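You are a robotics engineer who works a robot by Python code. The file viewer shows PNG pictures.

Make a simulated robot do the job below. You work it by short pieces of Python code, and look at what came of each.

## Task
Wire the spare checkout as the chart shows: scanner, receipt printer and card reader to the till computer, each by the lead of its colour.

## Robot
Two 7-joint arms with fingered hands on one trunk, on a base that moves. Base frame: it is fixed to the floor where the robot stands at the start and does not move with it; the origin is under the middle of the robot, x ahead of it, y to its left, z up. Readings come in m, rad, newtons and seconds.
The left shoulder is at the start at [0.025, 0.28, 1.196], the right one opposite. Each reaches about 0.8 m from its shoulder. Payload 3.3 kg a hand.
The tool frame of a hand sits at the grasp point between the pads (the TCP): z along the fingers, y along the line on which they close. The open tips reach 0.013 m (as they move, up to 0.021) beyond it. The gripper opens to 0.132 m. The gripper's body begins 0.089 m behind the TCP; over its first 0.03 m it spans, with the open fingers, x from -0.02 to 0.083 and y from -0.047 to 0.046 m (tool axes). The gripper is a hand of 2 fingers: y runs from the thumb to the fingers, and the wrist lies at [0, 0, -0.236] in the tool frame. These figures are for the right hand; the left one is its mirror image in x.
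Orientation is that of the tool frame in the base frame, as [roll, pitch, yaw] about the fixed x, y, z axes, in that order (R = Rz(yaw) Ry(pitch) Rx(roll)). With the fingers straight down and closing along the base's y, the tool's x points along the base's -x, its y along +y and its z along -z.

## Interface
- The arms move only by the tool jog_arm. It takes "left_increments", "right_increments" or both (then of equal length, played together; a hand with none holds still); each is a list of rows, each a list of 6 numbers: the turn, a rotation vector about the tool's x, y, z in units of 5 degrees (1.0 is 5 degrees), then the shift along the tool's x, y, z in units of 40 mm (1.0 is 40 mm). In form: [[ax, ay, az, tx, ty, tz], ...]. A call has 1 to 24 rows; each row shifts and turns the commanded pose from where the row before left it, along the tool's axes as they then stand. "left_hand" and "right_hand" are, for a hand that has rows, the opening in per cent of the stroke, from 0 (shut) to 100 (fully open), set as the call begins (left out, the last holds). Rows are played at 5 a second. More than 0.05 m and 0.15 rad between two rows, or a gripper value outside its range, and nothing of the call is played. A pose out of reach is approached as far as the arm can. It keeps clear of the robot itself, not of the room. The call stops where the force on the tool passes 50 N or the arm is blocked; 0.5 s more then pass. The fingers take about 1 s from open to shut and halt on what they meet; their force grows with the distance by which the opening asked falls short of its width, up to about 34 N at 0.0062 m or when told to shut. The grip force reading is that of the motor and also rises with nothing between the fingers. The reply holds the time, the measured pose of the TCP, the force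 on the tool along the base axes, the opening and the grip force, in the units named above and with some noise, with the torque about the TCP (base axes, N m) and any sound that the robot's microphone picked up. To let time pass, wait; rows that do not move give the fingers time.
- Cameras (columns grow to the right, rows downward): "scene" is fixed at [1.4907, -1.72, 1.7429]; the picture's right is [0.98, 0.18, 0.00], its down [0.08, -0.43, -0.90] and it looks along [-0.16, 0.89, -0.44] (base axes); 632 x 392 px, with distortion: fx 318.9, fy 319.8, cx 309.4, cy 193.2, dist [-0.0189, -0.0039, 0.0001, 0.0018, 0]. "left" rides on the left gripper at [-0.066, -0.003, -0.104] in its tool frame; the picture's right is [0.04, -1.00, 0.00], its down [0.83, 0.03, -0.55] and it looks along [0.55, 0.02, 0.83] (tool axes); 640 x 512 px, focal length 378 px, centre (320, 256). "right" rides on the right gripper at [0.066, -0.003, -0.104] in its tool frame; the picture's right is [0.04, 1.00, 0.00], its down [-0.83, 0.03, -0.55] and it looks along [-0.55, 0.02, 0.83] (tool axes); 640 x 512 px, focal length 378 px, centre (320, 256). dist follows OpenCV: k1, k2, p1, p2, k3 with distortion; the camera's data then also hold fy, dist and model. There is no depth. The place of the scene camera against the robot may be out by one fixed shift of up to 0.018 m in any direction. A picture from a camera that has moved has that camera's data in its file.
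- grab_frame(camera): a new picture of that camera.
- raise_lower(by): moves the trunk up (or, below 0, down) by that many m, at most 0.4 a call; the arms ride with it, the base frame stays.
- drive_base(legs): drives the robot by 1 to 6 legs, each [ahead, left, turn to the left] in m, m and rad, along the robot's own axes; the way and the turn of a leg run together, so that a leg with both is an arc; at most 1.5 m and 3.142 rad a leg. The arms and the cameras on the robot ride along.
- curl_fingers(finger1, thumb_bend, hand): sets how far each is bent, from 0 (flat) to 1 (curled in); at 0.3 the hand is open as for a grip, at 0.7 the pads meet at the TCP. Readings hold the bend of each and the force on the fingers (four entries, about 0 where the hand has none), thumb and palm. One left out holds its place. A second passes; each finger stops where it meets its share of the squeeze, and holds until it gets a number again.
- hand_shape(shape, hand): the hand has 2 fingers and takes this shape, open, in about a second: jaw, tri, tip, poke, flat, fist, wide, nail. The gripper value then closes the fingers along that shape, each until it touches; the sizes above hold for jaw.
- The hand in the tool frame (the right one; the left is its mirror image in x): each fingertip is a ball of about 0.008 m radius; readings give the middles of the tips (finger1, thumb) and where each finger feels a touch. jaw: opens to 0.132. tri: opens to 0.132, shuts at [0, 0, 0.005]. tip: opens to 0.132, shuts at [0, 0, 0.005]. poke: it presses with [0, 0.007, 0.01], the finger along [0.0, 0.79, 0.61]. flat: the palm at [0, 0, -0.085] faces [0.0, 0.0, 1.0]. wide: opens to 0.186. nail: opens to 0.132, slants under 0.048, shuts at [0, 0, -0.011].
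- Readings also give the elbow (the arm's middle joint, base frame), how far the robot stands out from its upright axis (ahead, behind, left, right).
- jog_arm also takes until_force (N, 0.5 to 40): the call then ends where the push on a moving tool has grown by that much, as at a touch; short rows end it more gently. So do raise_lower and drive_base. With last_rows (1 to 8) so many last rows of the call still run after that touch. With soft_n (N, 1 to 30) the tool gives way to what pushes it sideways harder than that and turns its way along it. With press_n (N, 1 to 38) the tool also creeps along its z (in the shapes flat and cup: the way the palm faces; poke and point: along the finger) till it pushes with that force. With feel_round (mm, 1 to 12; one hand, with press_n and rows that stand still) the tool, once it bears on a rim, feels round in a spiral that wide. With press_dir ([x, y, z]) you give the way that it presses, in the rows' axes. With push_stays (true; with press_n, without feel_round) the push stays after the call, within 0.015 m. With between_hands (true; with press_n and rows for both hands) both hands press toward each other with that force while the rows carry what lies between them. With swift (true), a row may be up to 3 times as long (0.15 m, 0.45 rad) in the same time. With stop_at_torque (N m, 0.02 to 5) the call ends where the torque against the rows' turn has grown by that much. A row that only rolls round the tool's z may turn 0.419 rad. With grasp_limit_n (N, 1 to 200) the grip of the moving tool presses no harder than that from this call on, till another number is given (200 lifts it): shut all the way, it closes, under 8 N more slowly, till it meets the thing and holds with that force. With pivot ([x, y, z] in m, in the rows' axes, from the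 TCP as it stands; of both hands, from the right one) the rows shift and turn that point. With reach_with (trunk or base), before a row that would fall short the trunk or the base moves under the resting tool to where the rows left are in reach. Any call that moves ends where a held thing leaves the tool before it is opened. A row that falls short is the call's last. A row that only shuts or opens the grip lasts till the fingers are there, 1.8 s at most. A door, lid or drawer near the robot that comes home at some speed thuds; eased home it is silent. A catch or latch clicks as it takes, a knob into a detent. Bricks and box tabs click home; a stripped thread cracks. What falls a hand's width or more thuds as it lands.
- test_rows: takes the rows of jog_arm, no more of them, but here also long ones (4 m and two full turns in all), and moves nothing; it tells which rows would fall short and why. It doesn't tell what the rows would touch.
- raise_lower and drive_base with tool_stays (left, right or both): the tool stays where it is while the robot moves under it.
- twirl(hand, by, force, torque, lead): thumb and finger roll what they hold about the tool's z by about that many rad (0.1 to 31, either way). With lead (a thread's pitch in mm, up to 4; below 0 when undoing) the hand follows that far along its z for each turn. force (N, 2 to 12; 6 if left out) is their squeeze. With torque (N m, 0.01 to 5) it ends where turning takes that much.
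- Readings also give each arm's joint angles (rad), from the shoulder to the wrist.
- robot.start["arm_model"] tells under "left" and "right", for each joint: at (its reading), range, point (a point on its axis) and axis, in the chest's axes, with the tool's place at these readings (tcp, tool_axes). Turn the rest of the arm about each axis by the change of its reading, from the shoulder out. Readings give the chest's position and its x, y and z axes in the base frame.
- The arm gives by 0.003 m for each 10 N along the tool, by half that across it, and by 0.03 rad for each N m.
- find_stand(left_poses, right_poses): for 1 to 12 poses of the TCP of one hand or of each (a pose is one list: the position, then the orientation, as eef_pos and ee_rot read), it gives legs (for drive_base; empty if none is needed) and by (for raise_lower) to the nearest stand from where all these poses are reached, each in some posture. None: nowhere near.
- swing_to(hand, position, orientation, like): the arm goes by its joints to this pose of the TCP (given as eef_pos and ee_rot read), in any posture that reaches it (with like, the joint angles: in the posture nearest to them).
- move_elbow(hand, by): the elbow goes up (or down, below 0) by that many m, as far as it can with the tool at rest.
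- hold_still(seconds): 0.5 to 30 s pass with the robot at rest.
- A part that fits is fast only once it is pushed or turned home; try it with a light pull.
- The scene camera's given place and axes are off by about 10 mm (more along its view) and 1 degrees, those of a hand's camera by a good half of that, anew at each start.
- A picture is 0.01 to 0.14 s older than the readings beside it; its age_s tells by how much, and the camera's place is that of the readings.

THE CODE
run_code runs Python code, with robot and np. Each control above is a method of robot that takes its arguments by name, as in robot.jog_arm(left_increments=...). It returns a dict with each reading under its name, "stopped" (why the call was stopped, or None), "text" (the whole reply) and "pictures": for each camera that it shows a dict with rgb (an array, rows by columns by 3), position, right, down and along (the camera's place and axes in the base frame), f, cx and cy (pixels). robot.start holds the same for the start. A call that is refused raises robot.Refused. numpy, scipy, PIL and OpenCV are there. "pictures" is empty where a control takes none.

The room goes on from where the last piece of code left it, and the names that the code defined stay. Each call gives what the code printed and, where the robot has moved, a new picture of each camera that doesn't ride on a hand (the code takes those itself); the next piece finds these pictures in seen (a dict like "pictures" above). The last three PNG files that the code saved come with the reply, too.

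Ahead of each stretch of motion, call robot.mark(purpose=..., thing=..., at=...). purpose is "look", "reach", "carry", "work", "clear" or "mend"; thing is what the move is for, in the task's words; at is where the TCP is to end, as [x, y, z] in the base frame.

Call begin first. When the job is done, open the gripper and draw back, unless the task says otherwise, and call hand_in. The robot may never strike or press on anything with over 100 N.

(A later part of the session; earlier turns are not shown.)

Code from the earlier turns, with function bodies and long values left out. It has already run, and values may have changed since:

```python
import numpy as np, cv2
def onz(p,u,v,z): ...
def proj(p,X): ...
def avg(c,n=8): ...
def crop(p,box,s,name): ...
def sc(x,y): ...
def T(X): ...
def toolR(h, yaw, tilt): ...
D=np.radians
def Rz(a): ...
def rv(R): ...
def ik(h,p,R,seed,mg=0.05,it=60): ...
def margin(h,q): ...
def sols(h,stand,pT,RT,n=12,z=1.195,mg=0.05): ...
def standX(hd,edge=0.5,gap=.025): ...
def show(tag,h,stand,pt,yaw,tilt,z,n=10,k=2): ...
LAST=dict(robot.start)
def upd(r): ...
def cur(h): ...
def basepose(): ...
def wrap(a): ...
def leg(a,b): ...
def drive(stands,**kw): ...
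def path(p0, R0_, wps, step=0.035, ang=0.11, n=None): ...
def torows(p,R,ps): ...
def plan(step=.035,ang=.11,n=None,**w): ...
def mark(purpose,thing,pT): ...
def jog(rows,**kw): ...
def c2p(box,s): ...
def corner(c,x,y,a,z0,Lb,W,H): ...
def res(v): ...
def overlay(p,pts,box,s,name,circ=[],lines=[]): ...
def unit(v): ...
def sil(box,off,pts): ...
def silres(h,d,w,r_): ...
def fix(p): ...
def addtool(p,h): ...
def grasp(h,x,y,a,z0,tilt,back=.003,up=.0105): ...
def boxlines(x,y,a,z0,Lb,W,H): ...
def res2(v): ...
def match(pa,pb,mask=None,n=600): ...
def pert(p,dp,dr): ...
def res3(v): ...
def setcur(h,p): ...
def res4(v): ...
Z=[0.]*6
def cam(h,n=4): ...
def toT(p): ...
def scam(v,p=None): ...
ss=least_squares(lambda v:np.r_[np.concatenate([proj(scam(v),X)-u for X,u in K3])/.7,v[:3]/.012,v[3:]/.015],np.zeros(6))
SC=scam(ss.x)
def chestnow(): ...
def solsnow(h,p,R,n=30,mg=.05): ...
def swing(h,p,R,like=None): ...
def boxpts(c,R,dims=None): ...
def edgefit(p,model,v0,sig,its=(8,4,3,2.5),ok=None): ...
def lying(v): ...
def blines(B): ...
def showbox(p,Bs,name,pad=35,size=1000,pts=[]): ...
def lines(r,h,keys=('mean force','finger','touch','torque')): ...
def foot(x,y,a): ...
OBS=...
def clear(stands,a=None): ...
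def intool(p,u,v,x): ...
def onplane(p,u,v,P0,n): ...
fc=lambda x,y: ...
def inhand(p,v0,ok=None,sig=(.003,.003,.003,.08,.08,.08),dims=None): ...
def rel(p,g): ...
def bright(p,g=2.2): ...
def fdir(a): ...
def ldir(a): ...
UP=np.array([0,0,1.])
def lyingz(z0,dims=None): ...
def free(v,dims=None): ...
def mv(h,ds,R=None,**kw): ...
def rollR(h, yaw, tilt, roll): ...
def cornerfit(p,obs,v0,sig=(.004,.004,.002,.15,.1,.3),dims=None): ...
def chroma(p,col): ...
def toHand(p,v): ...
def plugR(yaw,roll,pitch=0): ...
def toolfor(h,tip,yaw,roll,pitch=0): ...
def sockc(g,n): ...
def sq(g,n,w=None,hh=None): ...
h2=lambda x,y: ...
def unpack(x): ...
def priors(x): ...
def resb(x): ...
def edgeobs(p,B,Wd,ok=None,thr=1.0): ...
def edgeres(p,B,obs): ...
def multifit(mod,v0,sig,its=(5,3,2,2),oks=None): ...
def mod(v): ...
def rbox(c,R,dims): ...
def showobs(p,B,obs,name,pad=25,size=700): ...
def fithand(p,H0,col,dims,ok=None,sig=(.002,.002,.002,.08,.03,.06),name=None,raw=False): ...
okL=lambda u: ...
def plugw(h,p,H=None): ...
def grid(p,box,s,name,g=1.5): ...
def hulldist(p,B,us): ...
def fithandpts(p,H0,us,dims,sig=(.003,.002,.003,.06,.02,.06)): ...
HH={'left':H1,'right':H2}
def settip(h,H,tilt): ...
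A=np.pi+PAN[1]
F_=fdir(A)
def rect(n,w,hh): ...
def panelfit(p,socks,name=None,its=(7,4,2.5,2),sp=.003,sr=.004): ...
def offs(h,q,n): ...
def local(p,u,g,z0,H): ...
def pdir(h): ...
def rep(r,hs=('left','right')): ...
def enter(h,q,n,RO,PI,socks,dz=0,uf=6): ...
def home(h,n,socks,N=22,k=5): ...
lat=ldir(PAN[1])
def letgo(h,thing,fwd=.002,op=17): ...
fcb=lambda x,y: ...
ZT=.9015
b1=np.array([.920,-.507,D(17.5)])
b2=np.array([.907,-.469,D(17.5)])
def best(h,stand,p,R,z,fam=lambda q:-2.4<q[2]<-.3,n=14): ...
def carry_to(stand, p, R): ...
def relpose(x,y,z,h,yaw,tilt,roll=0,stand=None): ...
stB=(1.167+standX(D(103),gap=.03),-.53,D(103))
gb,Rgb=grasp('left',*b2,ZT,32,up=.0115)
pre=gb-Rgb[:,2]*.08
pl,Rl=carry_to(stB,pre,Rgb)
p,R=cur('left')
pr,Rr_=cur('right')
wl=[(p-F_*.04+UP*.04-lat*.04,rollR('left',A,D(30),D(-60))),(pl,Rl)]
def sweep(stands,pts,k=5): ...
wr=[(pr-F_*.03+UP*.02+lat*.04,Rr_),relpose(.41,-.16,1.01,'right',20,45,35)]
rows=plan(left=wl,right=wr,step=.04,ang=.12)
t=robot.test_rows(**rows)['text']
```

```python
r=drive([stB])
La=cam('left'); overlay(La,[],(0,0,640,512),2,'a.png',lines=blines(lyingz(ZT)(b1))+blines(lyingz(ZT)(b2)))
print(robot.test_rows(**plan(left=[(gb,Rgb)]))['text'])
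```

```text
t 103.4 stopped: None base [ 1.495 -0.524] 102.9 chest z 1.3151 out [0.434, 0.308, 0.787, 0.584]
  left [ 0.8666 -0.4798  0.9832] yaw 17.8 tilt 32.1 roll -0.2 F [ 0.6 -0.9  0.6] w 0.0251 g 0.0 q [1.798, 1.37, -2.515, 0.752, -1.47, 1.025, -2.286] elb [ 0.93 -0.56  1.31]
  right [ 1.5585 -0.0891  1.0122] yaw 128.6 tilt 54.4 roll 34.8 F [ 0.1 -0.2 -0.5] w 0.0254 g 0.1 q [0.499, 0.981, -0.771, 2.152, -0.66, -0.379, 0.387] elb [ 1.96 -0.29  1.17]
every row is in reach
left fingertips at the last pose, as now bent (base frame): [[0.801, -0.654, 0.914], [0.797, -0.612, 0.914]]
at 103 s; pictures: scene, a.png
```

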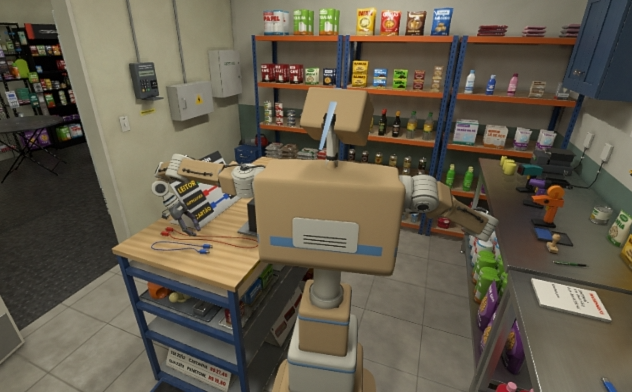

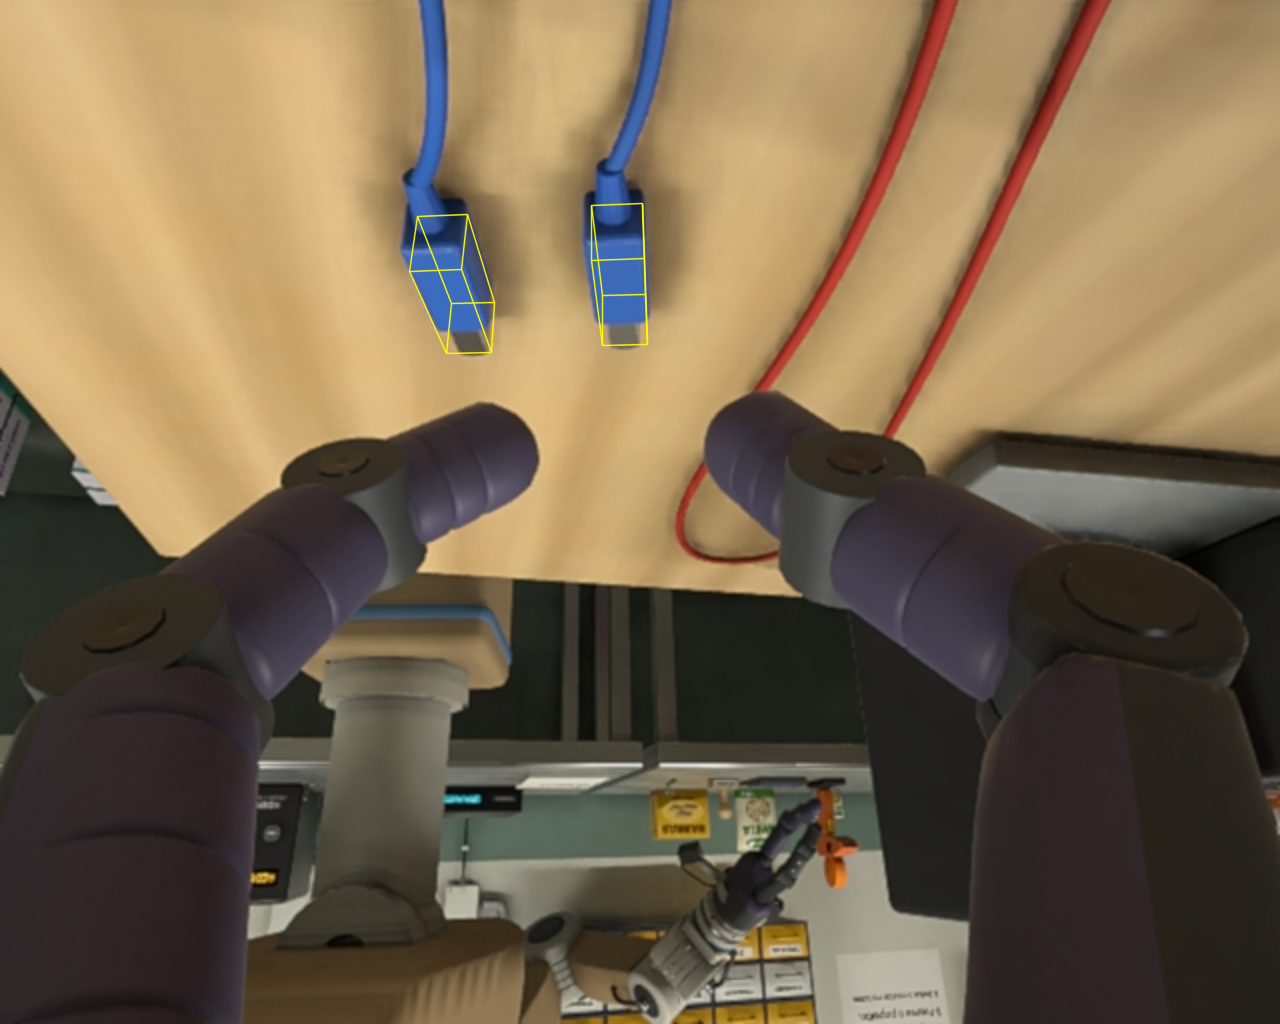

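```python
def bxl(g,d,z0=None): return rbox(np.array([g[0],g[1],(z0 or ZT)+d[2]/2]),Rz(g[2]),d)
fb_=np.array([np.cos(D(17.5)),np.sin(D(17.5)),0])
v0=np.r_[b2-fb_*.0075,b1-fb_*.0075,.029,.0125,.016]
Lc=chroma(La,'b')
v,O,s=multifit(lambda v:[(Lc,bxl(v[:3],v[6:])),(Lc,bxl(v[3:6],v[6:]))],v0,[.005,.005,.1]*2+[.003,.002,.002])
print(v,np.degrees(v[[2,5]]),np.median(np.abs(s.fun)))
showobs(La,bxl(v[:3],v[6:]),O[0],'a.png',size=700); showobs(La,bxl(v[3:6],v[6:]),O[1],'b.png',size=700)
print(local(La,h2(623,350),v[:3],ZT,v[8]))
LB1=La; vB=v.copy()
```

```text
[ 0.9016 -0.471   0.3219  0.914  -0.5087  0.3161  0.0289  0.0133  0.0155] [18.446  18.1122] 0.11483297444882767
[29.1, 27.7, 26.3, 25.0]
at 103 s; pictures: a.png, b.png
```

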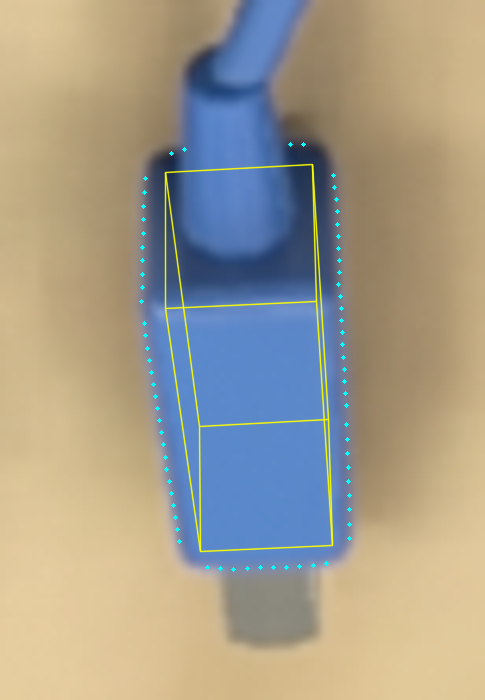

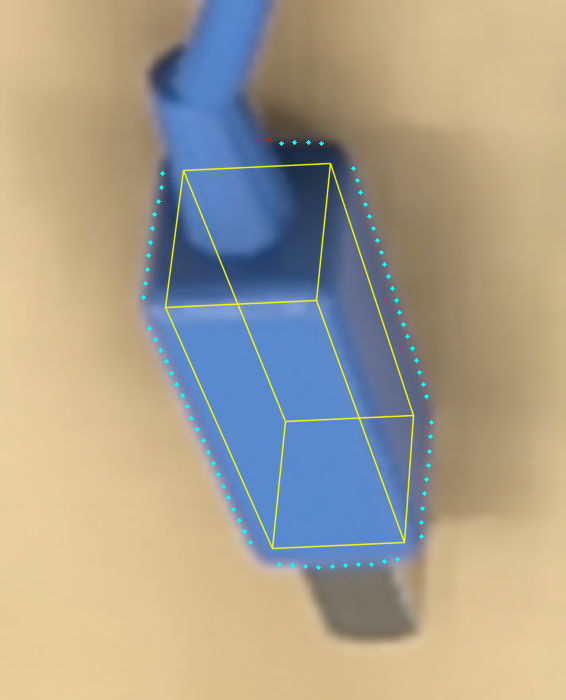

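```python
PB=(.0289,.0133,.0155); b2=vB[:3].copy(); b1=vB[3:6].copy()
def grasp2(h,g,tilt,z0=None,back=.0055,up=.0138):
    return np.array([g[0],g[1],(z0 or ZT)+up])-fdir(g[2])*back,toolR(h,g[2],D(tilt))
gb,Rgb=grasp2('left',b2,32); setcur('left',La)
r=jog(plan(left=[(gb+UP*.022-fdir(b2[2])*.008,Rgb),(gb,Rgb)],step=.014),left_hand=16); lines(r,'left',('touch','finger')); print(gb)
Lb=cam('left'); Lc=chroma(Lb,'b')
v,O,s=multifit(lambda v:[(Lc,bxl(v,PB))],b2,[.005,.005,.1]); print(v,np.degrees(v[2])); showobs(Lb,bxl(v,PB),O[0],'a.png',pad=70,size=800)
t,R=Lb['tool']; print('in tool',R.T@(np.r_[v[:2],ZT+PB[2]/2]-t))
```

```text
t 105.8 stopped: None base [ 1.495 -0.524] 103.0 chest z 1.3151 out [0.434, 0.308, 0.755, 0.583]
  left [ 0.8952 -0.4726  0.9166] yaw 18.2 tilt 32.3 roll 0.1 F [ 0.4  0.1 -0.1] w 0.0215 g 0.1 q [1.548, 1.477, -2.32, 1.066, -1.019, 0.892, -1.859] elb [ 0.92 -0.59  1.3 ]
['left_finger forces: [0.2, 0.0, 0.0, 0.1, 0.0, 0.0]', 'left_fingertips: [[-0.001, 0.0193, 0.0049], [0.0, -0.0187, 0.0051]]']
[ 0.8964 -0.4727  0.9153]
[ 0.9026 -0.4703  0.328 ] 18.793565889089134
in tool [0.002  0.0005 0.0101]
at 106 s; pictures: scene, a.png
```

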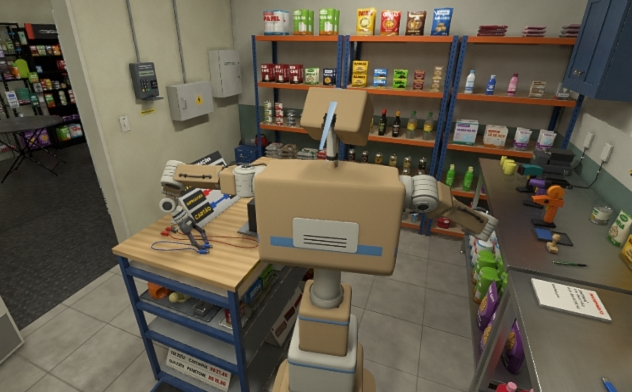

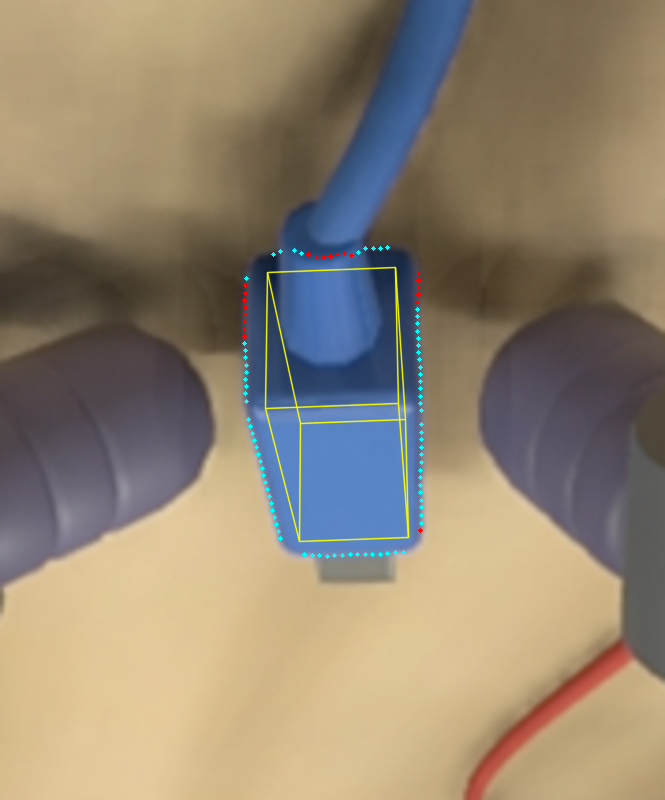

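```python
r=mv('left',[-UP*.0012+fdir(b2[2])*.001])
r=jog({'left_increments':[Z]},left_hand=0); lines(r,'left')
Lb2=cam('left'); Lc=chroma(Lb2,'b')
v,O,s=multifit(lambda v:[(Lc,bxl(v,PB))],v,[.005,.005,.1],oks=[lambda u:u[1]<203 or u[1]>250]); print(v,np.degrees(v[2])); showobs(Lb2,bxl(v,PB),O[0],'a.png',pad=70,size=800)
t,R=Lb2['tool']; HLb=(R.T@(np.r_[v[:2],ZT+PB[2]/2]-t),R.T@Rz(v[2])); print('in tool',HLb)
```

```text
t 106.6 stopped: None base [ 1.495 -0.524] 103.0 chest z 1.3152 out [0.434, 0.308, 0.753, 0.584]
  left [ 0.8973 -0.4709  0.9157] yaw 18.2 tilt 32.3 roll 0.2 F [-0.1  1.1  2.6] w 0.0211 g 0.0 q [1.545, 1.477, -2.316, 1.073, -1.014, 0.887, -1.85] elb [ 0.92 -0.59  1.3 ]
t 107.6 stopped: None base [ 1.495 -0.524] 103.0 chest z 1.3151 out [0.434, 0.308, 0.753, 0.583]
  left [ 0.8975 -0.4713  0.9155] yaw 18.2 tilt 32.3 roll 0.1 F [-0.5  0.6  0.1] w 0.01 g 17.5 q [1.543, 1.478, -2.314, 1.077, -1.011, 0.885, -1.847] elb [ 0.93 -0.59  1.3 ]
['left_mean force: [-0.26, 0.0, 1.35]', 'left_wrist_torque: [0.03, 0.01, -0.02]', 'left_finger forces: [21.0, 0.1, 0.0, 0.1, 20.9, 0.0]', 'left_fingertips: [[-0.0007, 0.0124, 0.0043], [0.0008, -0.0119, 0.0039]]', 'left_touch: [[0.0, 0.0075, 0.0047], [-0.0001, -0.0061, 0.004]]']
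[ 0.9022 -0.4707  0.3311] 18.970548791983628
in tool (array([ 0.0005, -0.    ,  0.0063]), array([[ 0.8459, -0.0085,  0.5333],
       [-0.0117, -0.9999,  0.0026],
       [ 0.5333, -0.0084, -0.8459]]))
at 108 s; pictures: scene, a.png
```

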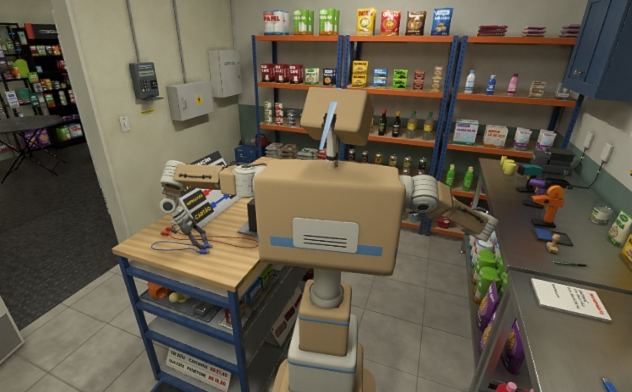

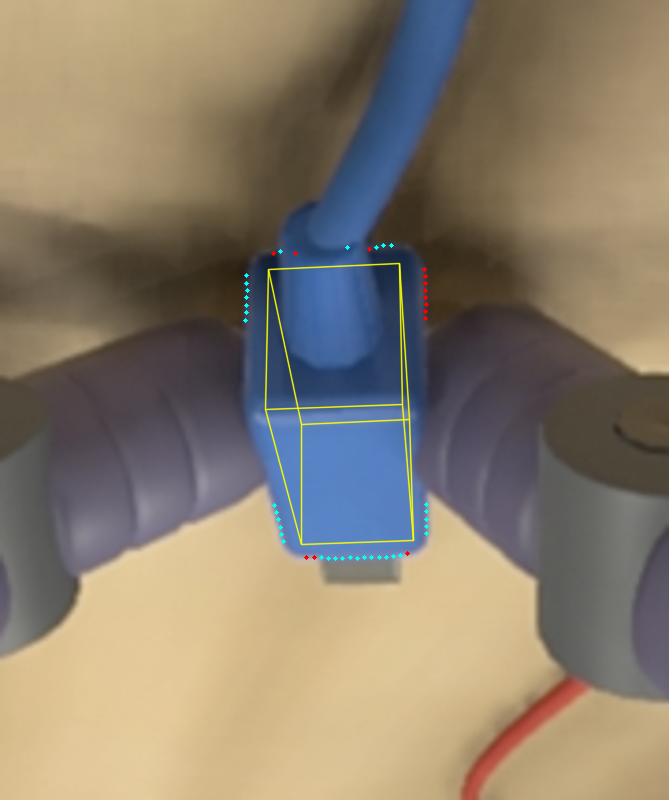

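```python
HH['left']=(np.array([.0011,0,.0075]),toolR('left',0,D(32.2)).T)
p,R=cur('left')
wl=[(p+UP*.05+fdir(b2[2])*.02,R),((1.10,-.44,1.02),toolR('left',D(35),D(32))),((1.25,-.33,1.02),toolR('left',D(55),D(35))),((1.385,-.19,1.0),toolR('left',D(75),D(35)))]
wr=[relpose(.47,-.24,1.03,'right',10,42,15)]
rows=plan(left=wl,right=wr,step=.033); t=robot.test_rows(**rows)['text']; print(len(rows['left_increments']),t)
if 'every row is in reach' in t:
    mark('carry','blue lead',wl[-1][0])
    r=jog(rows)
    S3=avg('scene',8); crop(S3,(140,190,290,290),8,'a.png')
```

```text
20 left hand would fall short: row 9, 10, 11, 12, 13, 14, 15, 16, 17, 18, 19, 20 (row 9: joint 4 at its end (1 is at the shoulder); short by 0.016 m and 0.035 rad; another posture of the arm reaches the last pose; with reach_with the robot looks for a place from which the rows are in reach)
left fingertips at the last pose, as now bent (base frame): [[1.336, -0.45, 0.993], [1.314, -0.441, 0.994]]
right fingertips at the last pose, as now bent (base frame): [[1.57, -0.32, 1.031], [1.61, -0.311, 1.021]]
at 108 s; pictures: scene
```

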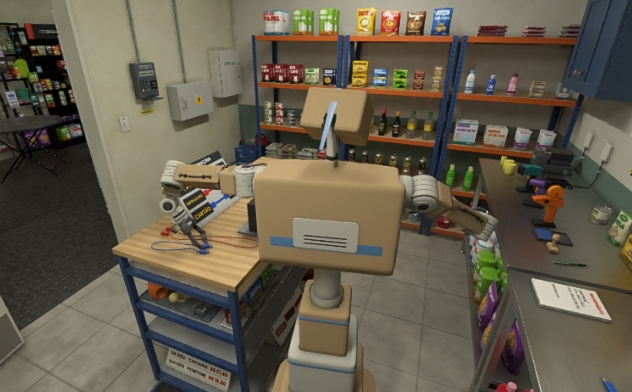

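```python
wl=[(p+UP*.045+fdir(b2[2])*.02,R),((1.0,-.41,1.0),toolR('left',D(45),D(32)))]
wr=[relpose(.47,-.22,1.03,'right',10,42,15)]
rows=plan(left=wl,right=wr,step=.033); t=robot.test_rows(**rows)['text']; print(len(rows['left_increments']),t)
if 'every row is in reach' in t:
    mark('carry','blue lead',(1.4,-.3,1.0))
    r=jog(rows)
    st2=(1.70,-.58,D(105)); clear([st2]); print(LAST['stands out'])
    S3=avg('scene',8); crop(S3,(140,190,290,290),8,'a.png')
```

```text
6 every row is in reach
left fingertips at the last pose, as now bent (base frame): [[0.913, -0.6, 0.995], [0.899, -0.581, 0.996]]
right fingertips at the last pose, as now bent (base frame): [[1.55, -0.32, 1.032], [1.59, -0.312, 1.021]]
t 110.1 stopped: None base [ 1.495 -0.524] 103.0 chest z 1.3156 out [0.494, 0.308, 0.619, 0.563]
  left [ 0.9984 -0.4091  0.9976] yaw 45.4 tilt 32.0 roll -0.2 F [ 0.3  0.9 -0.5] w 0.0106 g 15.1 q [1.799, 1.97, -1.918, 2.016, -1.147, 0.312, -0.923] elb [ 0.97 -0.72  1.29]
  right [ 1.6041 -0.0152  1.0293] yaw 113.5 tilt 44.1 roll 14.8 F [-0.6 -0.2  0. ] w 0.0254 g 0.0 q [0.841, 0.876, -0.841, 2.079, -1.101, -0.675, 0.613] elb [ 1.93 -0.23  1.2 ]
[-0.1  -0.19  0.03] {'table': 0.026, 'counter': 0.122, 'trolley': 0.111}
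[0.494, 0.308, 0.619, 0.563]
at 110 s; pictures: scene, a.png
```

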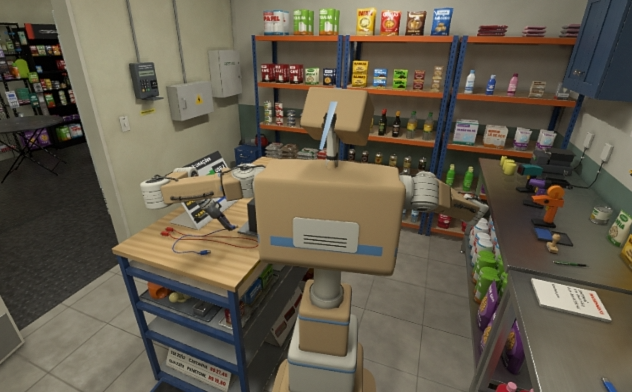

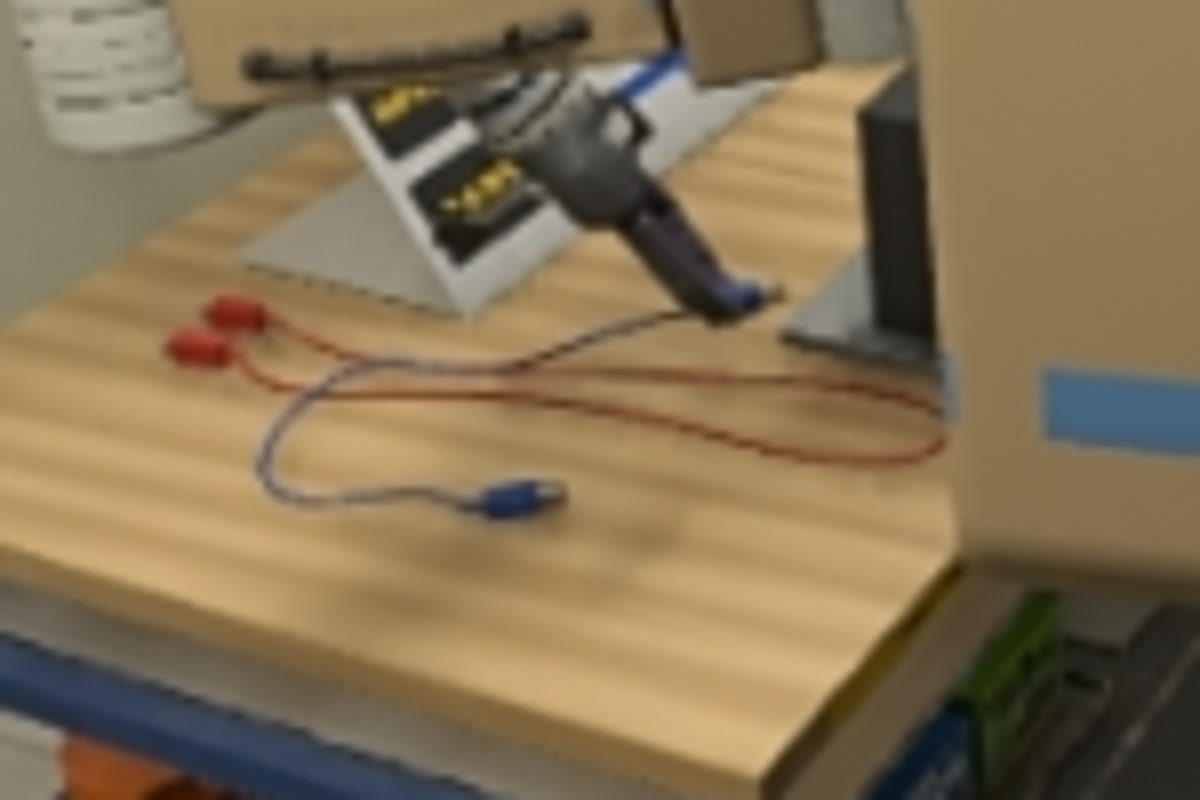

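```python
r=drive([st2])
S3=avg('scene',8); crop(S3,(140,190,330,310),7,'a.png')
wl=[relpose(.36,.40,1.0,'left',-45,35),relpose(.43,.24,1.0,'left',-25,35)]
print(wl[0][0],wl[1][0]); rows=plan(left=wl,step=.033); print(robot.test_rows(**rows)['text'])
```

```text
t 112.3 stopped: None base [ 1.701 -0.583] 105.4 chest z 1.3161 out [0.494, 0.302, 0.619, 0.564]
  left [ 1.1975 -0.4829  0.9991] yaw 47.5 tilt 31.9 roll -0.1 F [ 0.1 -0.5 -0.1] w 0.0106 g 15.3 q [1.799, 1.97, -1.918, 2.018, -1.148, 0.312, -0.923] elb [ 1.18 -0.79  1.29]
  right [ 1.7902 -0.0677  1.0289] yaw 115.6 tilt 44.1 roll 14.9 F [-0.2  0.4 -1.5] w 0.0254 g 0.0 q [0.843, 0.876, -0.841, 2.079, -1.103, -0.674, 0.613] elb [ 2.13 -0.27  1.2 ]
[ 1.2199 -0.3422  1.    ] [ 1.3557 -0.2323  1.    ]
every row is in reach
left fingertips at the last pose, as now bent (base frame): [[1.3, -0.486, 0.996], [1.277, -0.478, 0.997]]
at 112 s; pictures: scene, a.png
```

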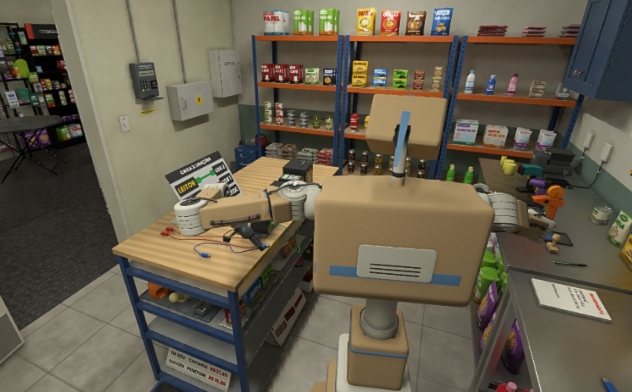

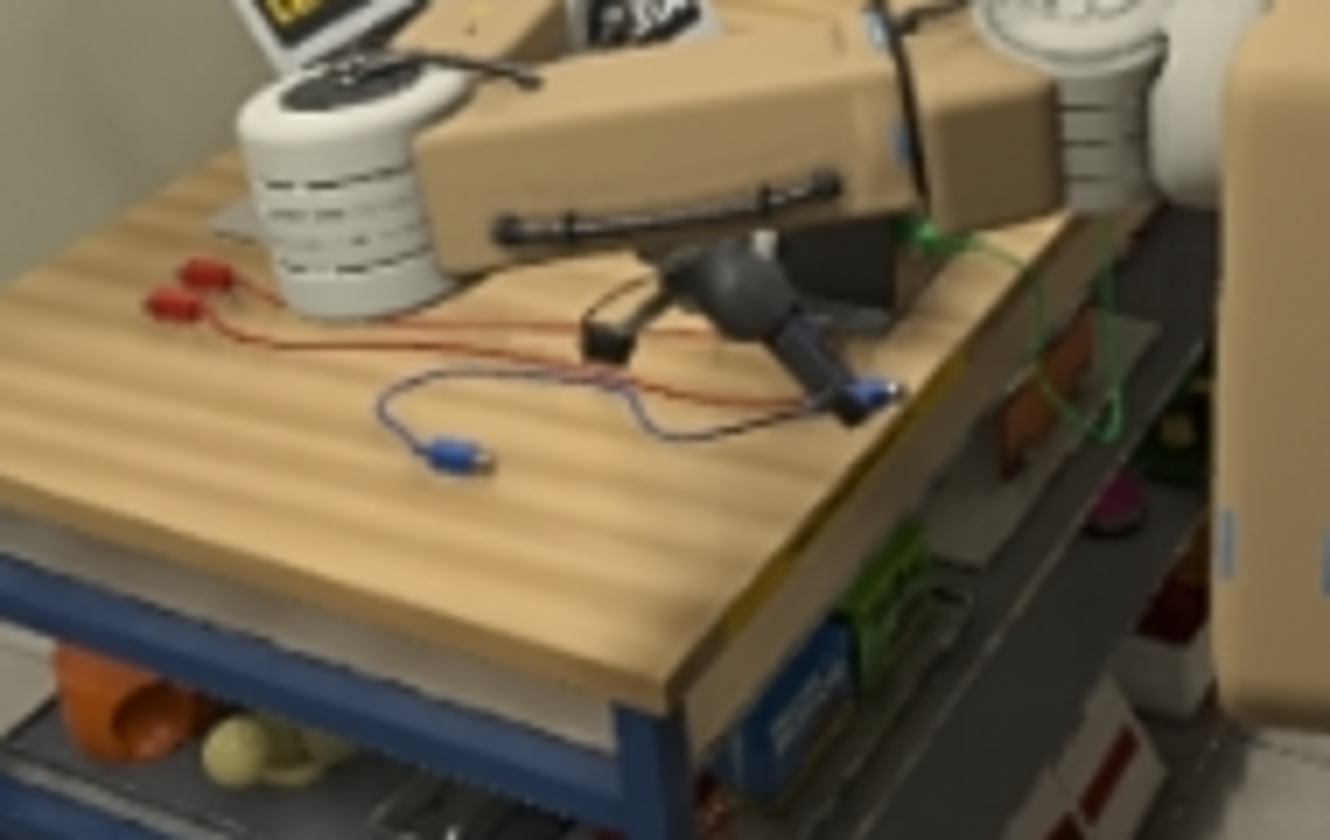

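```python
wl=[relpose(.31,.39,1.0,'left',-45,35),relpose(.385,.19,1.0,'left',-25,35)]
rows=plan(left=wl,step=.03); t=robot.test_rows(**rows)['text']; print(wl[1][0],t)
if 'every row is in reach' in t:
    r=jog(rows)
    S3=avg('scene',8); crop(S3,(170,200,310,290),9,'a.png')
```

```text
[ 1.4158 -0.2624  1.    ] every row is in reach
left fingertips at the last pose, as now bent (base frame): [[1.353, -0.527, 0.995], [1.331, -0.519, 0.996]]
t 115.6 stopped: None base [ 1.701 -0.583] 105.4 chest z 1.3167 out [0.494, 0.302, 0.524, 0.565]
  left [ 1.4159 -0.263   1.0002] yaw 80.5 tilt 35.2 roll -0.1 F [-0.5 -0.1  0.2] w 0.0108 g 15.9 q [1.745, 0.717, -2.122, 2.358, -0.819, -0.752, 0.96] elb [ 1.19 -0.45  1.34]
at 116 s; pictures: scene, a.png
```

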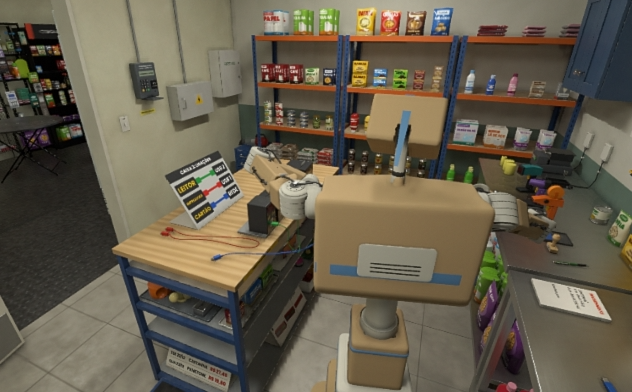

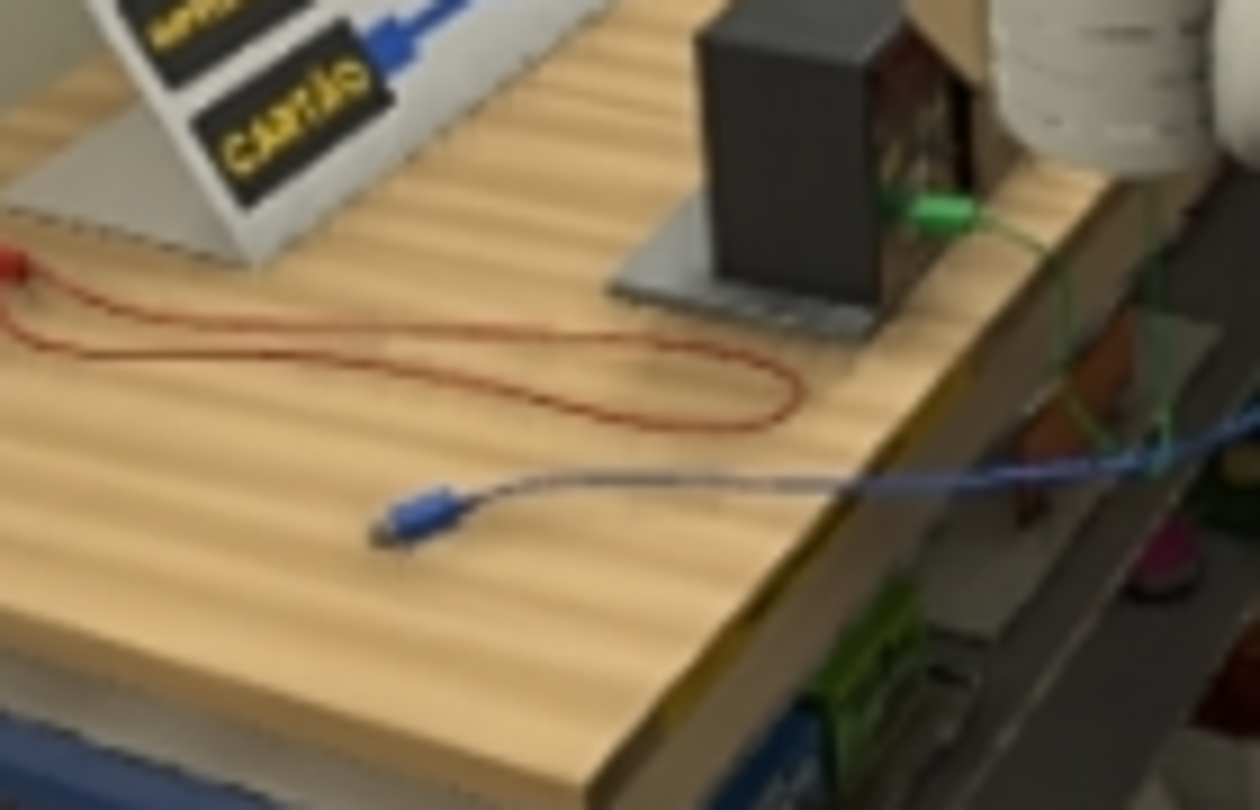

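```python
SC3=scam(ss.x,S3); f=c2p((170,200),9)
X0,X1=onz(SC3,*f(455,505),ZT+.008),onz(SC3,*f(378,538),ZT+.008); print(X0,X1,np.degrees(np.arctan2(*(X1-X0)[1::-1])),'check b1 before',onz(SC,*sc(520,657)[1:],ZT+.008))
st3=(1.53,-.56,D(186)); 
wr=[relpose(.49,-.10,1.09,'right',35,38,0)]
rows=plan(right=wr); t=robot.test_rows(**rows)['text']; print(t)
clear([st3]); sweep([st3],[cur('left')[0],wr[0][0]],6)
```

```text
[ 0.9935 -0.5037  0.9095] [ 0.9753 -0.5386  0.9095] -117.52734955505338 check b1 before [ 0.9059 -0.5035  0.9095]
every row is in reach
right fingertips at the last pose, as now bent (base frame): [[1.602, -0.408, 1.087], [1.634, -0.381, 1.087]]
[0.17 0.08 1.41] {'table': 0.063, 'counter': 0.112, 'trolley': 0.095}
   [ 1.33 -0.32  1.  ] [ 1.53 -0.09  1.09]
   [ 1.25 -0.39  1.  ] [ 1.39 -0.12  1.09]
   [ 1.2  -0.48  1.  ] [ 1.27 -0.18  1.09]
   [ 1.16 -0.58  1.  ] [ 1.17 -0.27  1.09]
   [ 1.15 -0.68  1.  ] [ 1.09 -0.38  1.09]
   [ 1.17 -0.79  1.  ] [ 1.03 -0.51  1.09]
at 116 s; pictures: scene
```

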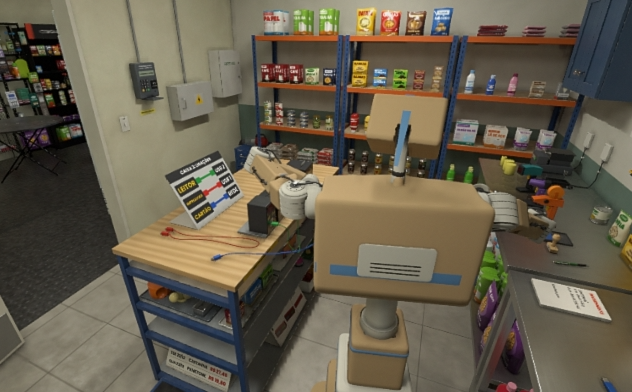

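```python
mark('reach','blue lead',(0.995,-.515,.915))
r=jog(rows)
st3=(1.55,-.56,D(188)); rt=[(1.71,-.60,D(152)),st3]; clear(rt)
r=drive(rt)
Rb=cam('right'); crop(Rb,(0,0,640,512),2,'a.png')
S3=avg('scene',8); crop(S3,(170,200,310,290),9,'b.png')
```

```text
t 117.1 stopped: None base [ 1.701 -0.583] 105.4 chest z 1.316 out [0.519, 0.302, 0.526, 0.459]
  right [ 1.6638 -0.0811  1.0919] yaw 140.3 tilt 37.8 roll -0.2 F [ 0.2 -0.1  0.3] w 0.0254 g 0.0 q [1.489, 0.506, -1.332, 1.861, -1.253, -0.445, 0.607] elb [ 2.01 -0.2   1.3 ]
[-0.02  0.    0.81] {'table': 0.18, 'counter': 0.066, 'trolley': 0.199}
[ 0.17 -0.01  0.63] {'table': 0.077, 'counter': 0.071, 'trolley': 0.127}
t 121.8 stopped: None base [ 1.545 -0.562] 189.6 chest z 1.3147 out [0.52, 0.307, 0.525, 0.46]
  left [ 1.2029 -0.8144  1.0004] yaw 164.6 tilt 35.2 roll 0.1 F [ 0.2  0.2 -0.5] w 0.0109 g 15.1 q [1.749, 0.716, -2.121, 2.36, -0.822, -0.749, 0.963] elb [ 1.37 -1.05  1.35]
  right [ 1.0492 -0.5489  1.091 ] yaw -135.5 tilt 37.9 roll -0.1 F [-0.3  0.3  0. ] w 0.0254 g 0.1 q [1.487, 0.508, -1.33, 1.861, -1.251, -0.445, 0.606] elb [ 1.2  -0.22  1.3 ]
at 122 s; pictures: scene, a.png, b.png
```

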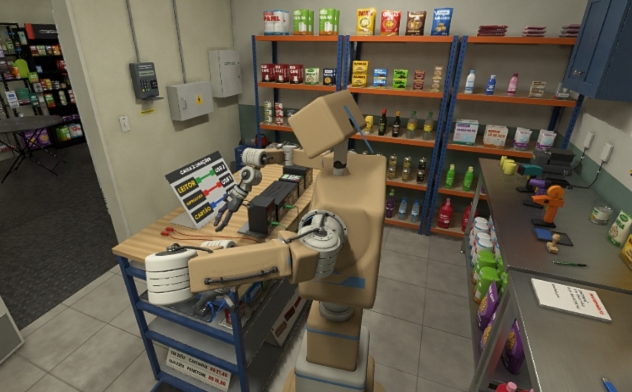

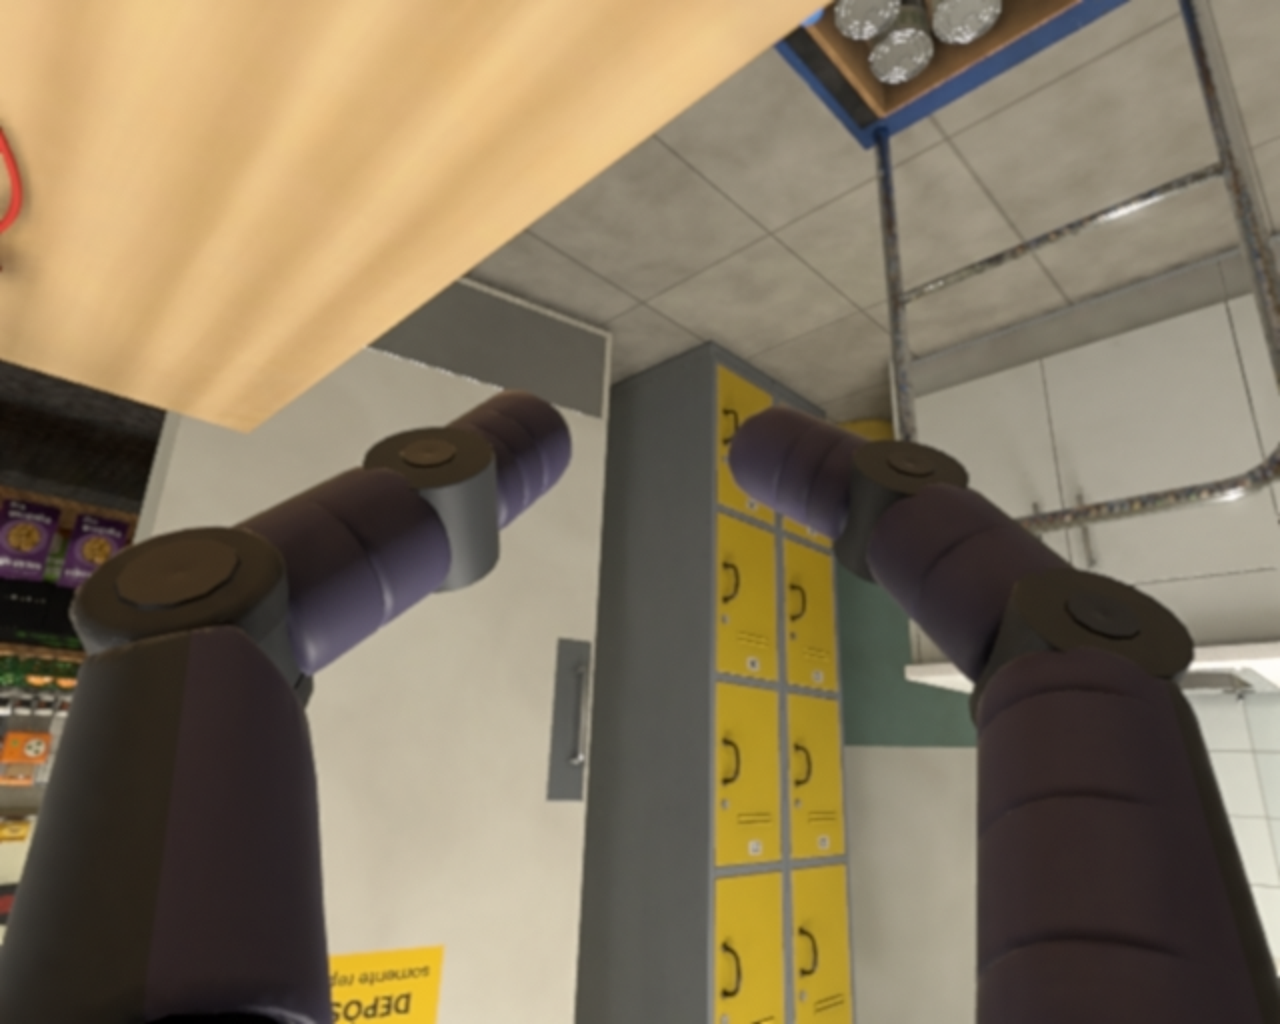

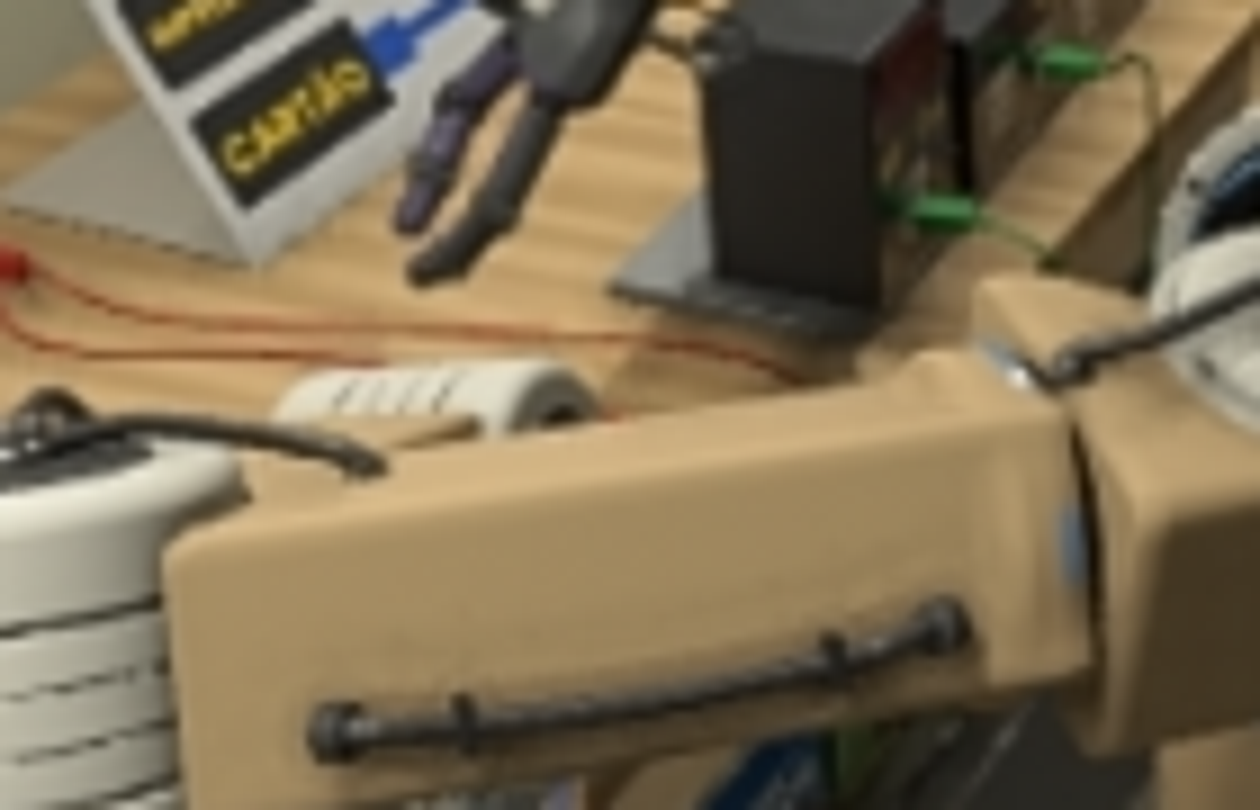

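```python
La=cam('left'); crop(La,(0,0,640,512),2,'a.png'); print(proj(La,[.99,-.52,.91]))
```

```text
[117.9429 274.0896]
at 122 s; pictures: a.png
```

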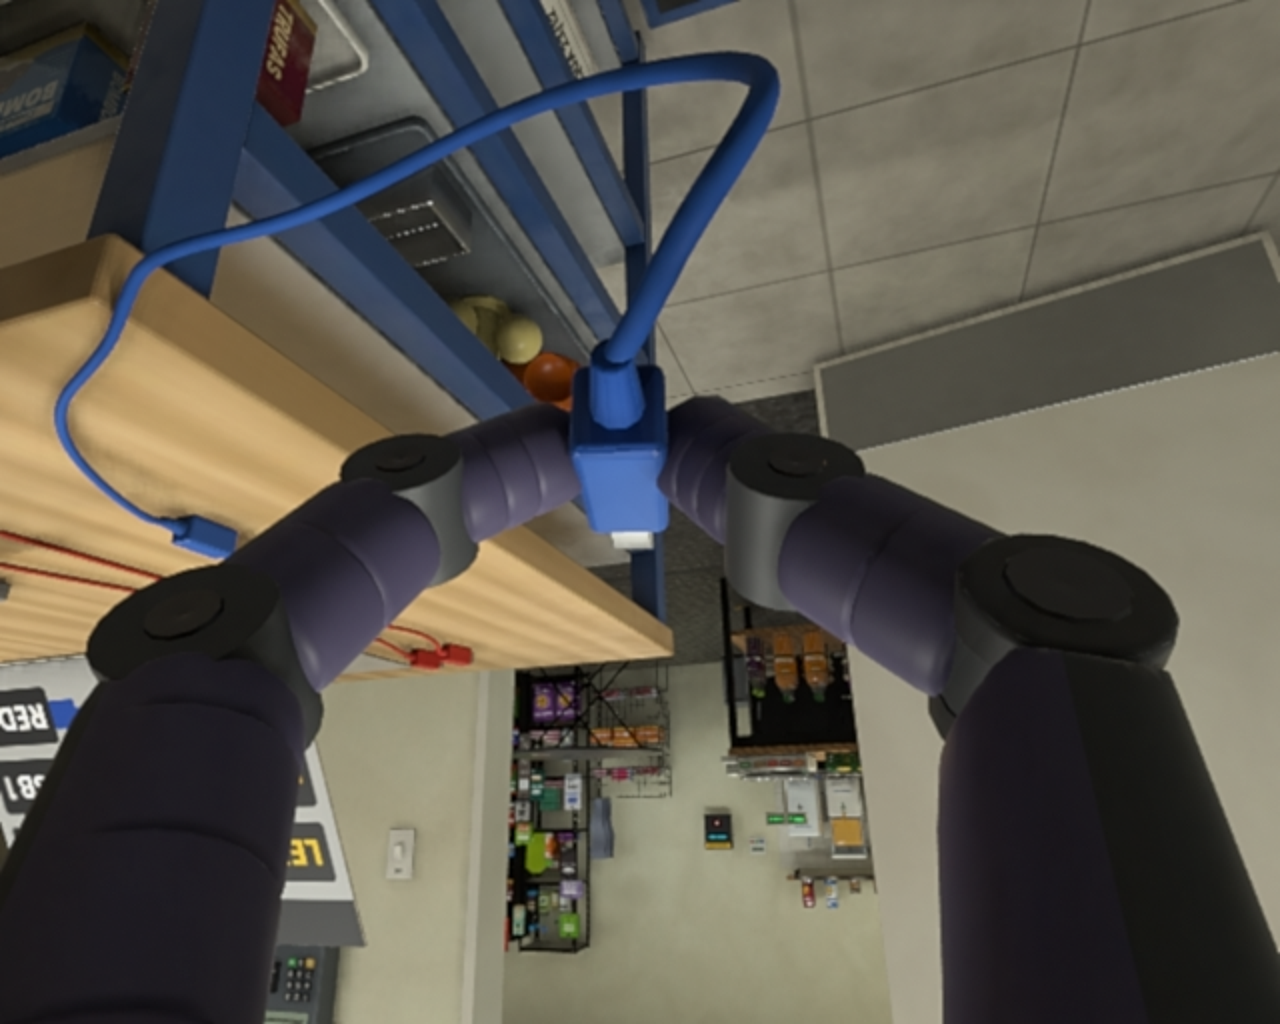

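```python
Lc=chroma(La,'b'); X=onz(La,*h2(206,537),ZT+.008); print(X)
v,O,s=multifit(lambda v:[(Lc,bxl(v,PB))],[X[0],X[1],D(215)],[.01,.01,.4]); print(v,np.degrees(v[2])); showobs(La,bxl(v,PB),O[0],'a.png',pad=20,size=700)
b1=v.copy(); g,Rg=grasp2('right',b1,30); pre=g-Rg[:,2]*.08; print(pre)
rows=plan(right=[(pre,Rg)]); t=robot.test_rows(**rows)['text']; print(t)
if 'every row is in reach' in t and abs(wrap(b1[2]-D(215)))<.6:
    mark('reach','blue lead',g); r=jog(rows)
    Rb=cam('right'); overlay(Rb,[],(160,40,480,300),4,'b.png',lines=blines(bxl(b1,PB)))
```

```text
[ 1.0104 -0.5193  0.9095]
[ 1.0089 -0.5175  3.1411] 179.9745279161162
[ 1.0544 -0.5175  0.9846]
every row is in reach
right fingertips at the last pose, as now bent (base frame): [[0.93, -0.728, 0.981], [0.938, -0.687, 0.98]]
at 122 s; pictures: scene, a.png
```

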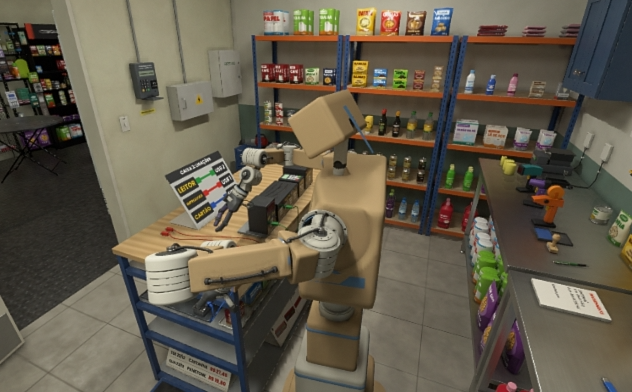

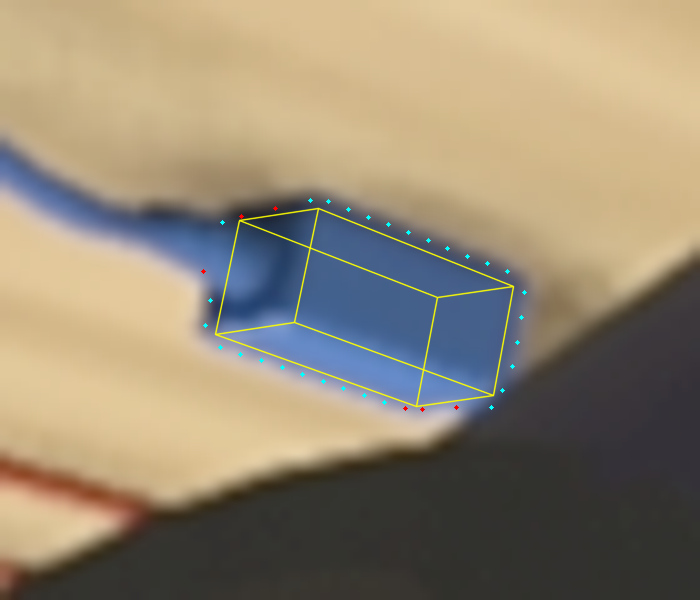

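```python
mark('reach','blue lead',g); r=jog(rows)
Rb=cam('right'); Rc=chroma(Rb,'b')
overlay(Rb,[],(160,40,480,300),3,'b.png',lines=blines(bxl(b1,PB)))
def blob(p,col,near,thr=50):
    m=(chroma(p,col)['rgb'][...,0]>thr).astype(np.uint8); m=cv2.morphologyEx(m,cv2.MORPH_OPEN,np.ones((17,17),np.uint8))
    n,lab,st_,cen=cv2.connectedComponentsWithStats(m); i=1+np.argmin(np.linalg.norm(cen[1:]-near,axis=1)); return cen[i]
u=blob(Rb,'b',proj(Rb,[b1[0],b1[1],ZT+.008])); X=onz(Rb,*u,ZT+.008); print(u,X)
v,O,s=multifit(lambda v:[(Rc,bxl(v,PB))],[X[0],X[1],b1[2]],[.01,.01,.3]); print(v,np.degrees(v[2])); showobs(Rb,bxl(v,PB),O[0],'a.png',pad=25,size=700)
```

```text
t 123.8 stopped: None base [ 1.545 -0.561] 189.6 chest z 1.3161 out [0.5, 0.307, 0.526, 0.345]
  right [ 1.0532 -0.5168  0.9872] yaw 179.9 tilt 30.0 roll 0.1 F [-0.4 -0.5 -0.3] w 0.0254 g 0.1 q [1.672, 0.112, -1.955, 1.639, -1.255, -0.454, 1.705] elb [ 1.2  -0.33  1.34]
[316.9736 150.6214] [ 1.0046 -0.5141  0.9095]
[ 1.0033 -0.5141  3.1597] 181.0367711123744
at 124 s; pictures: scene, b.png, a.png
```

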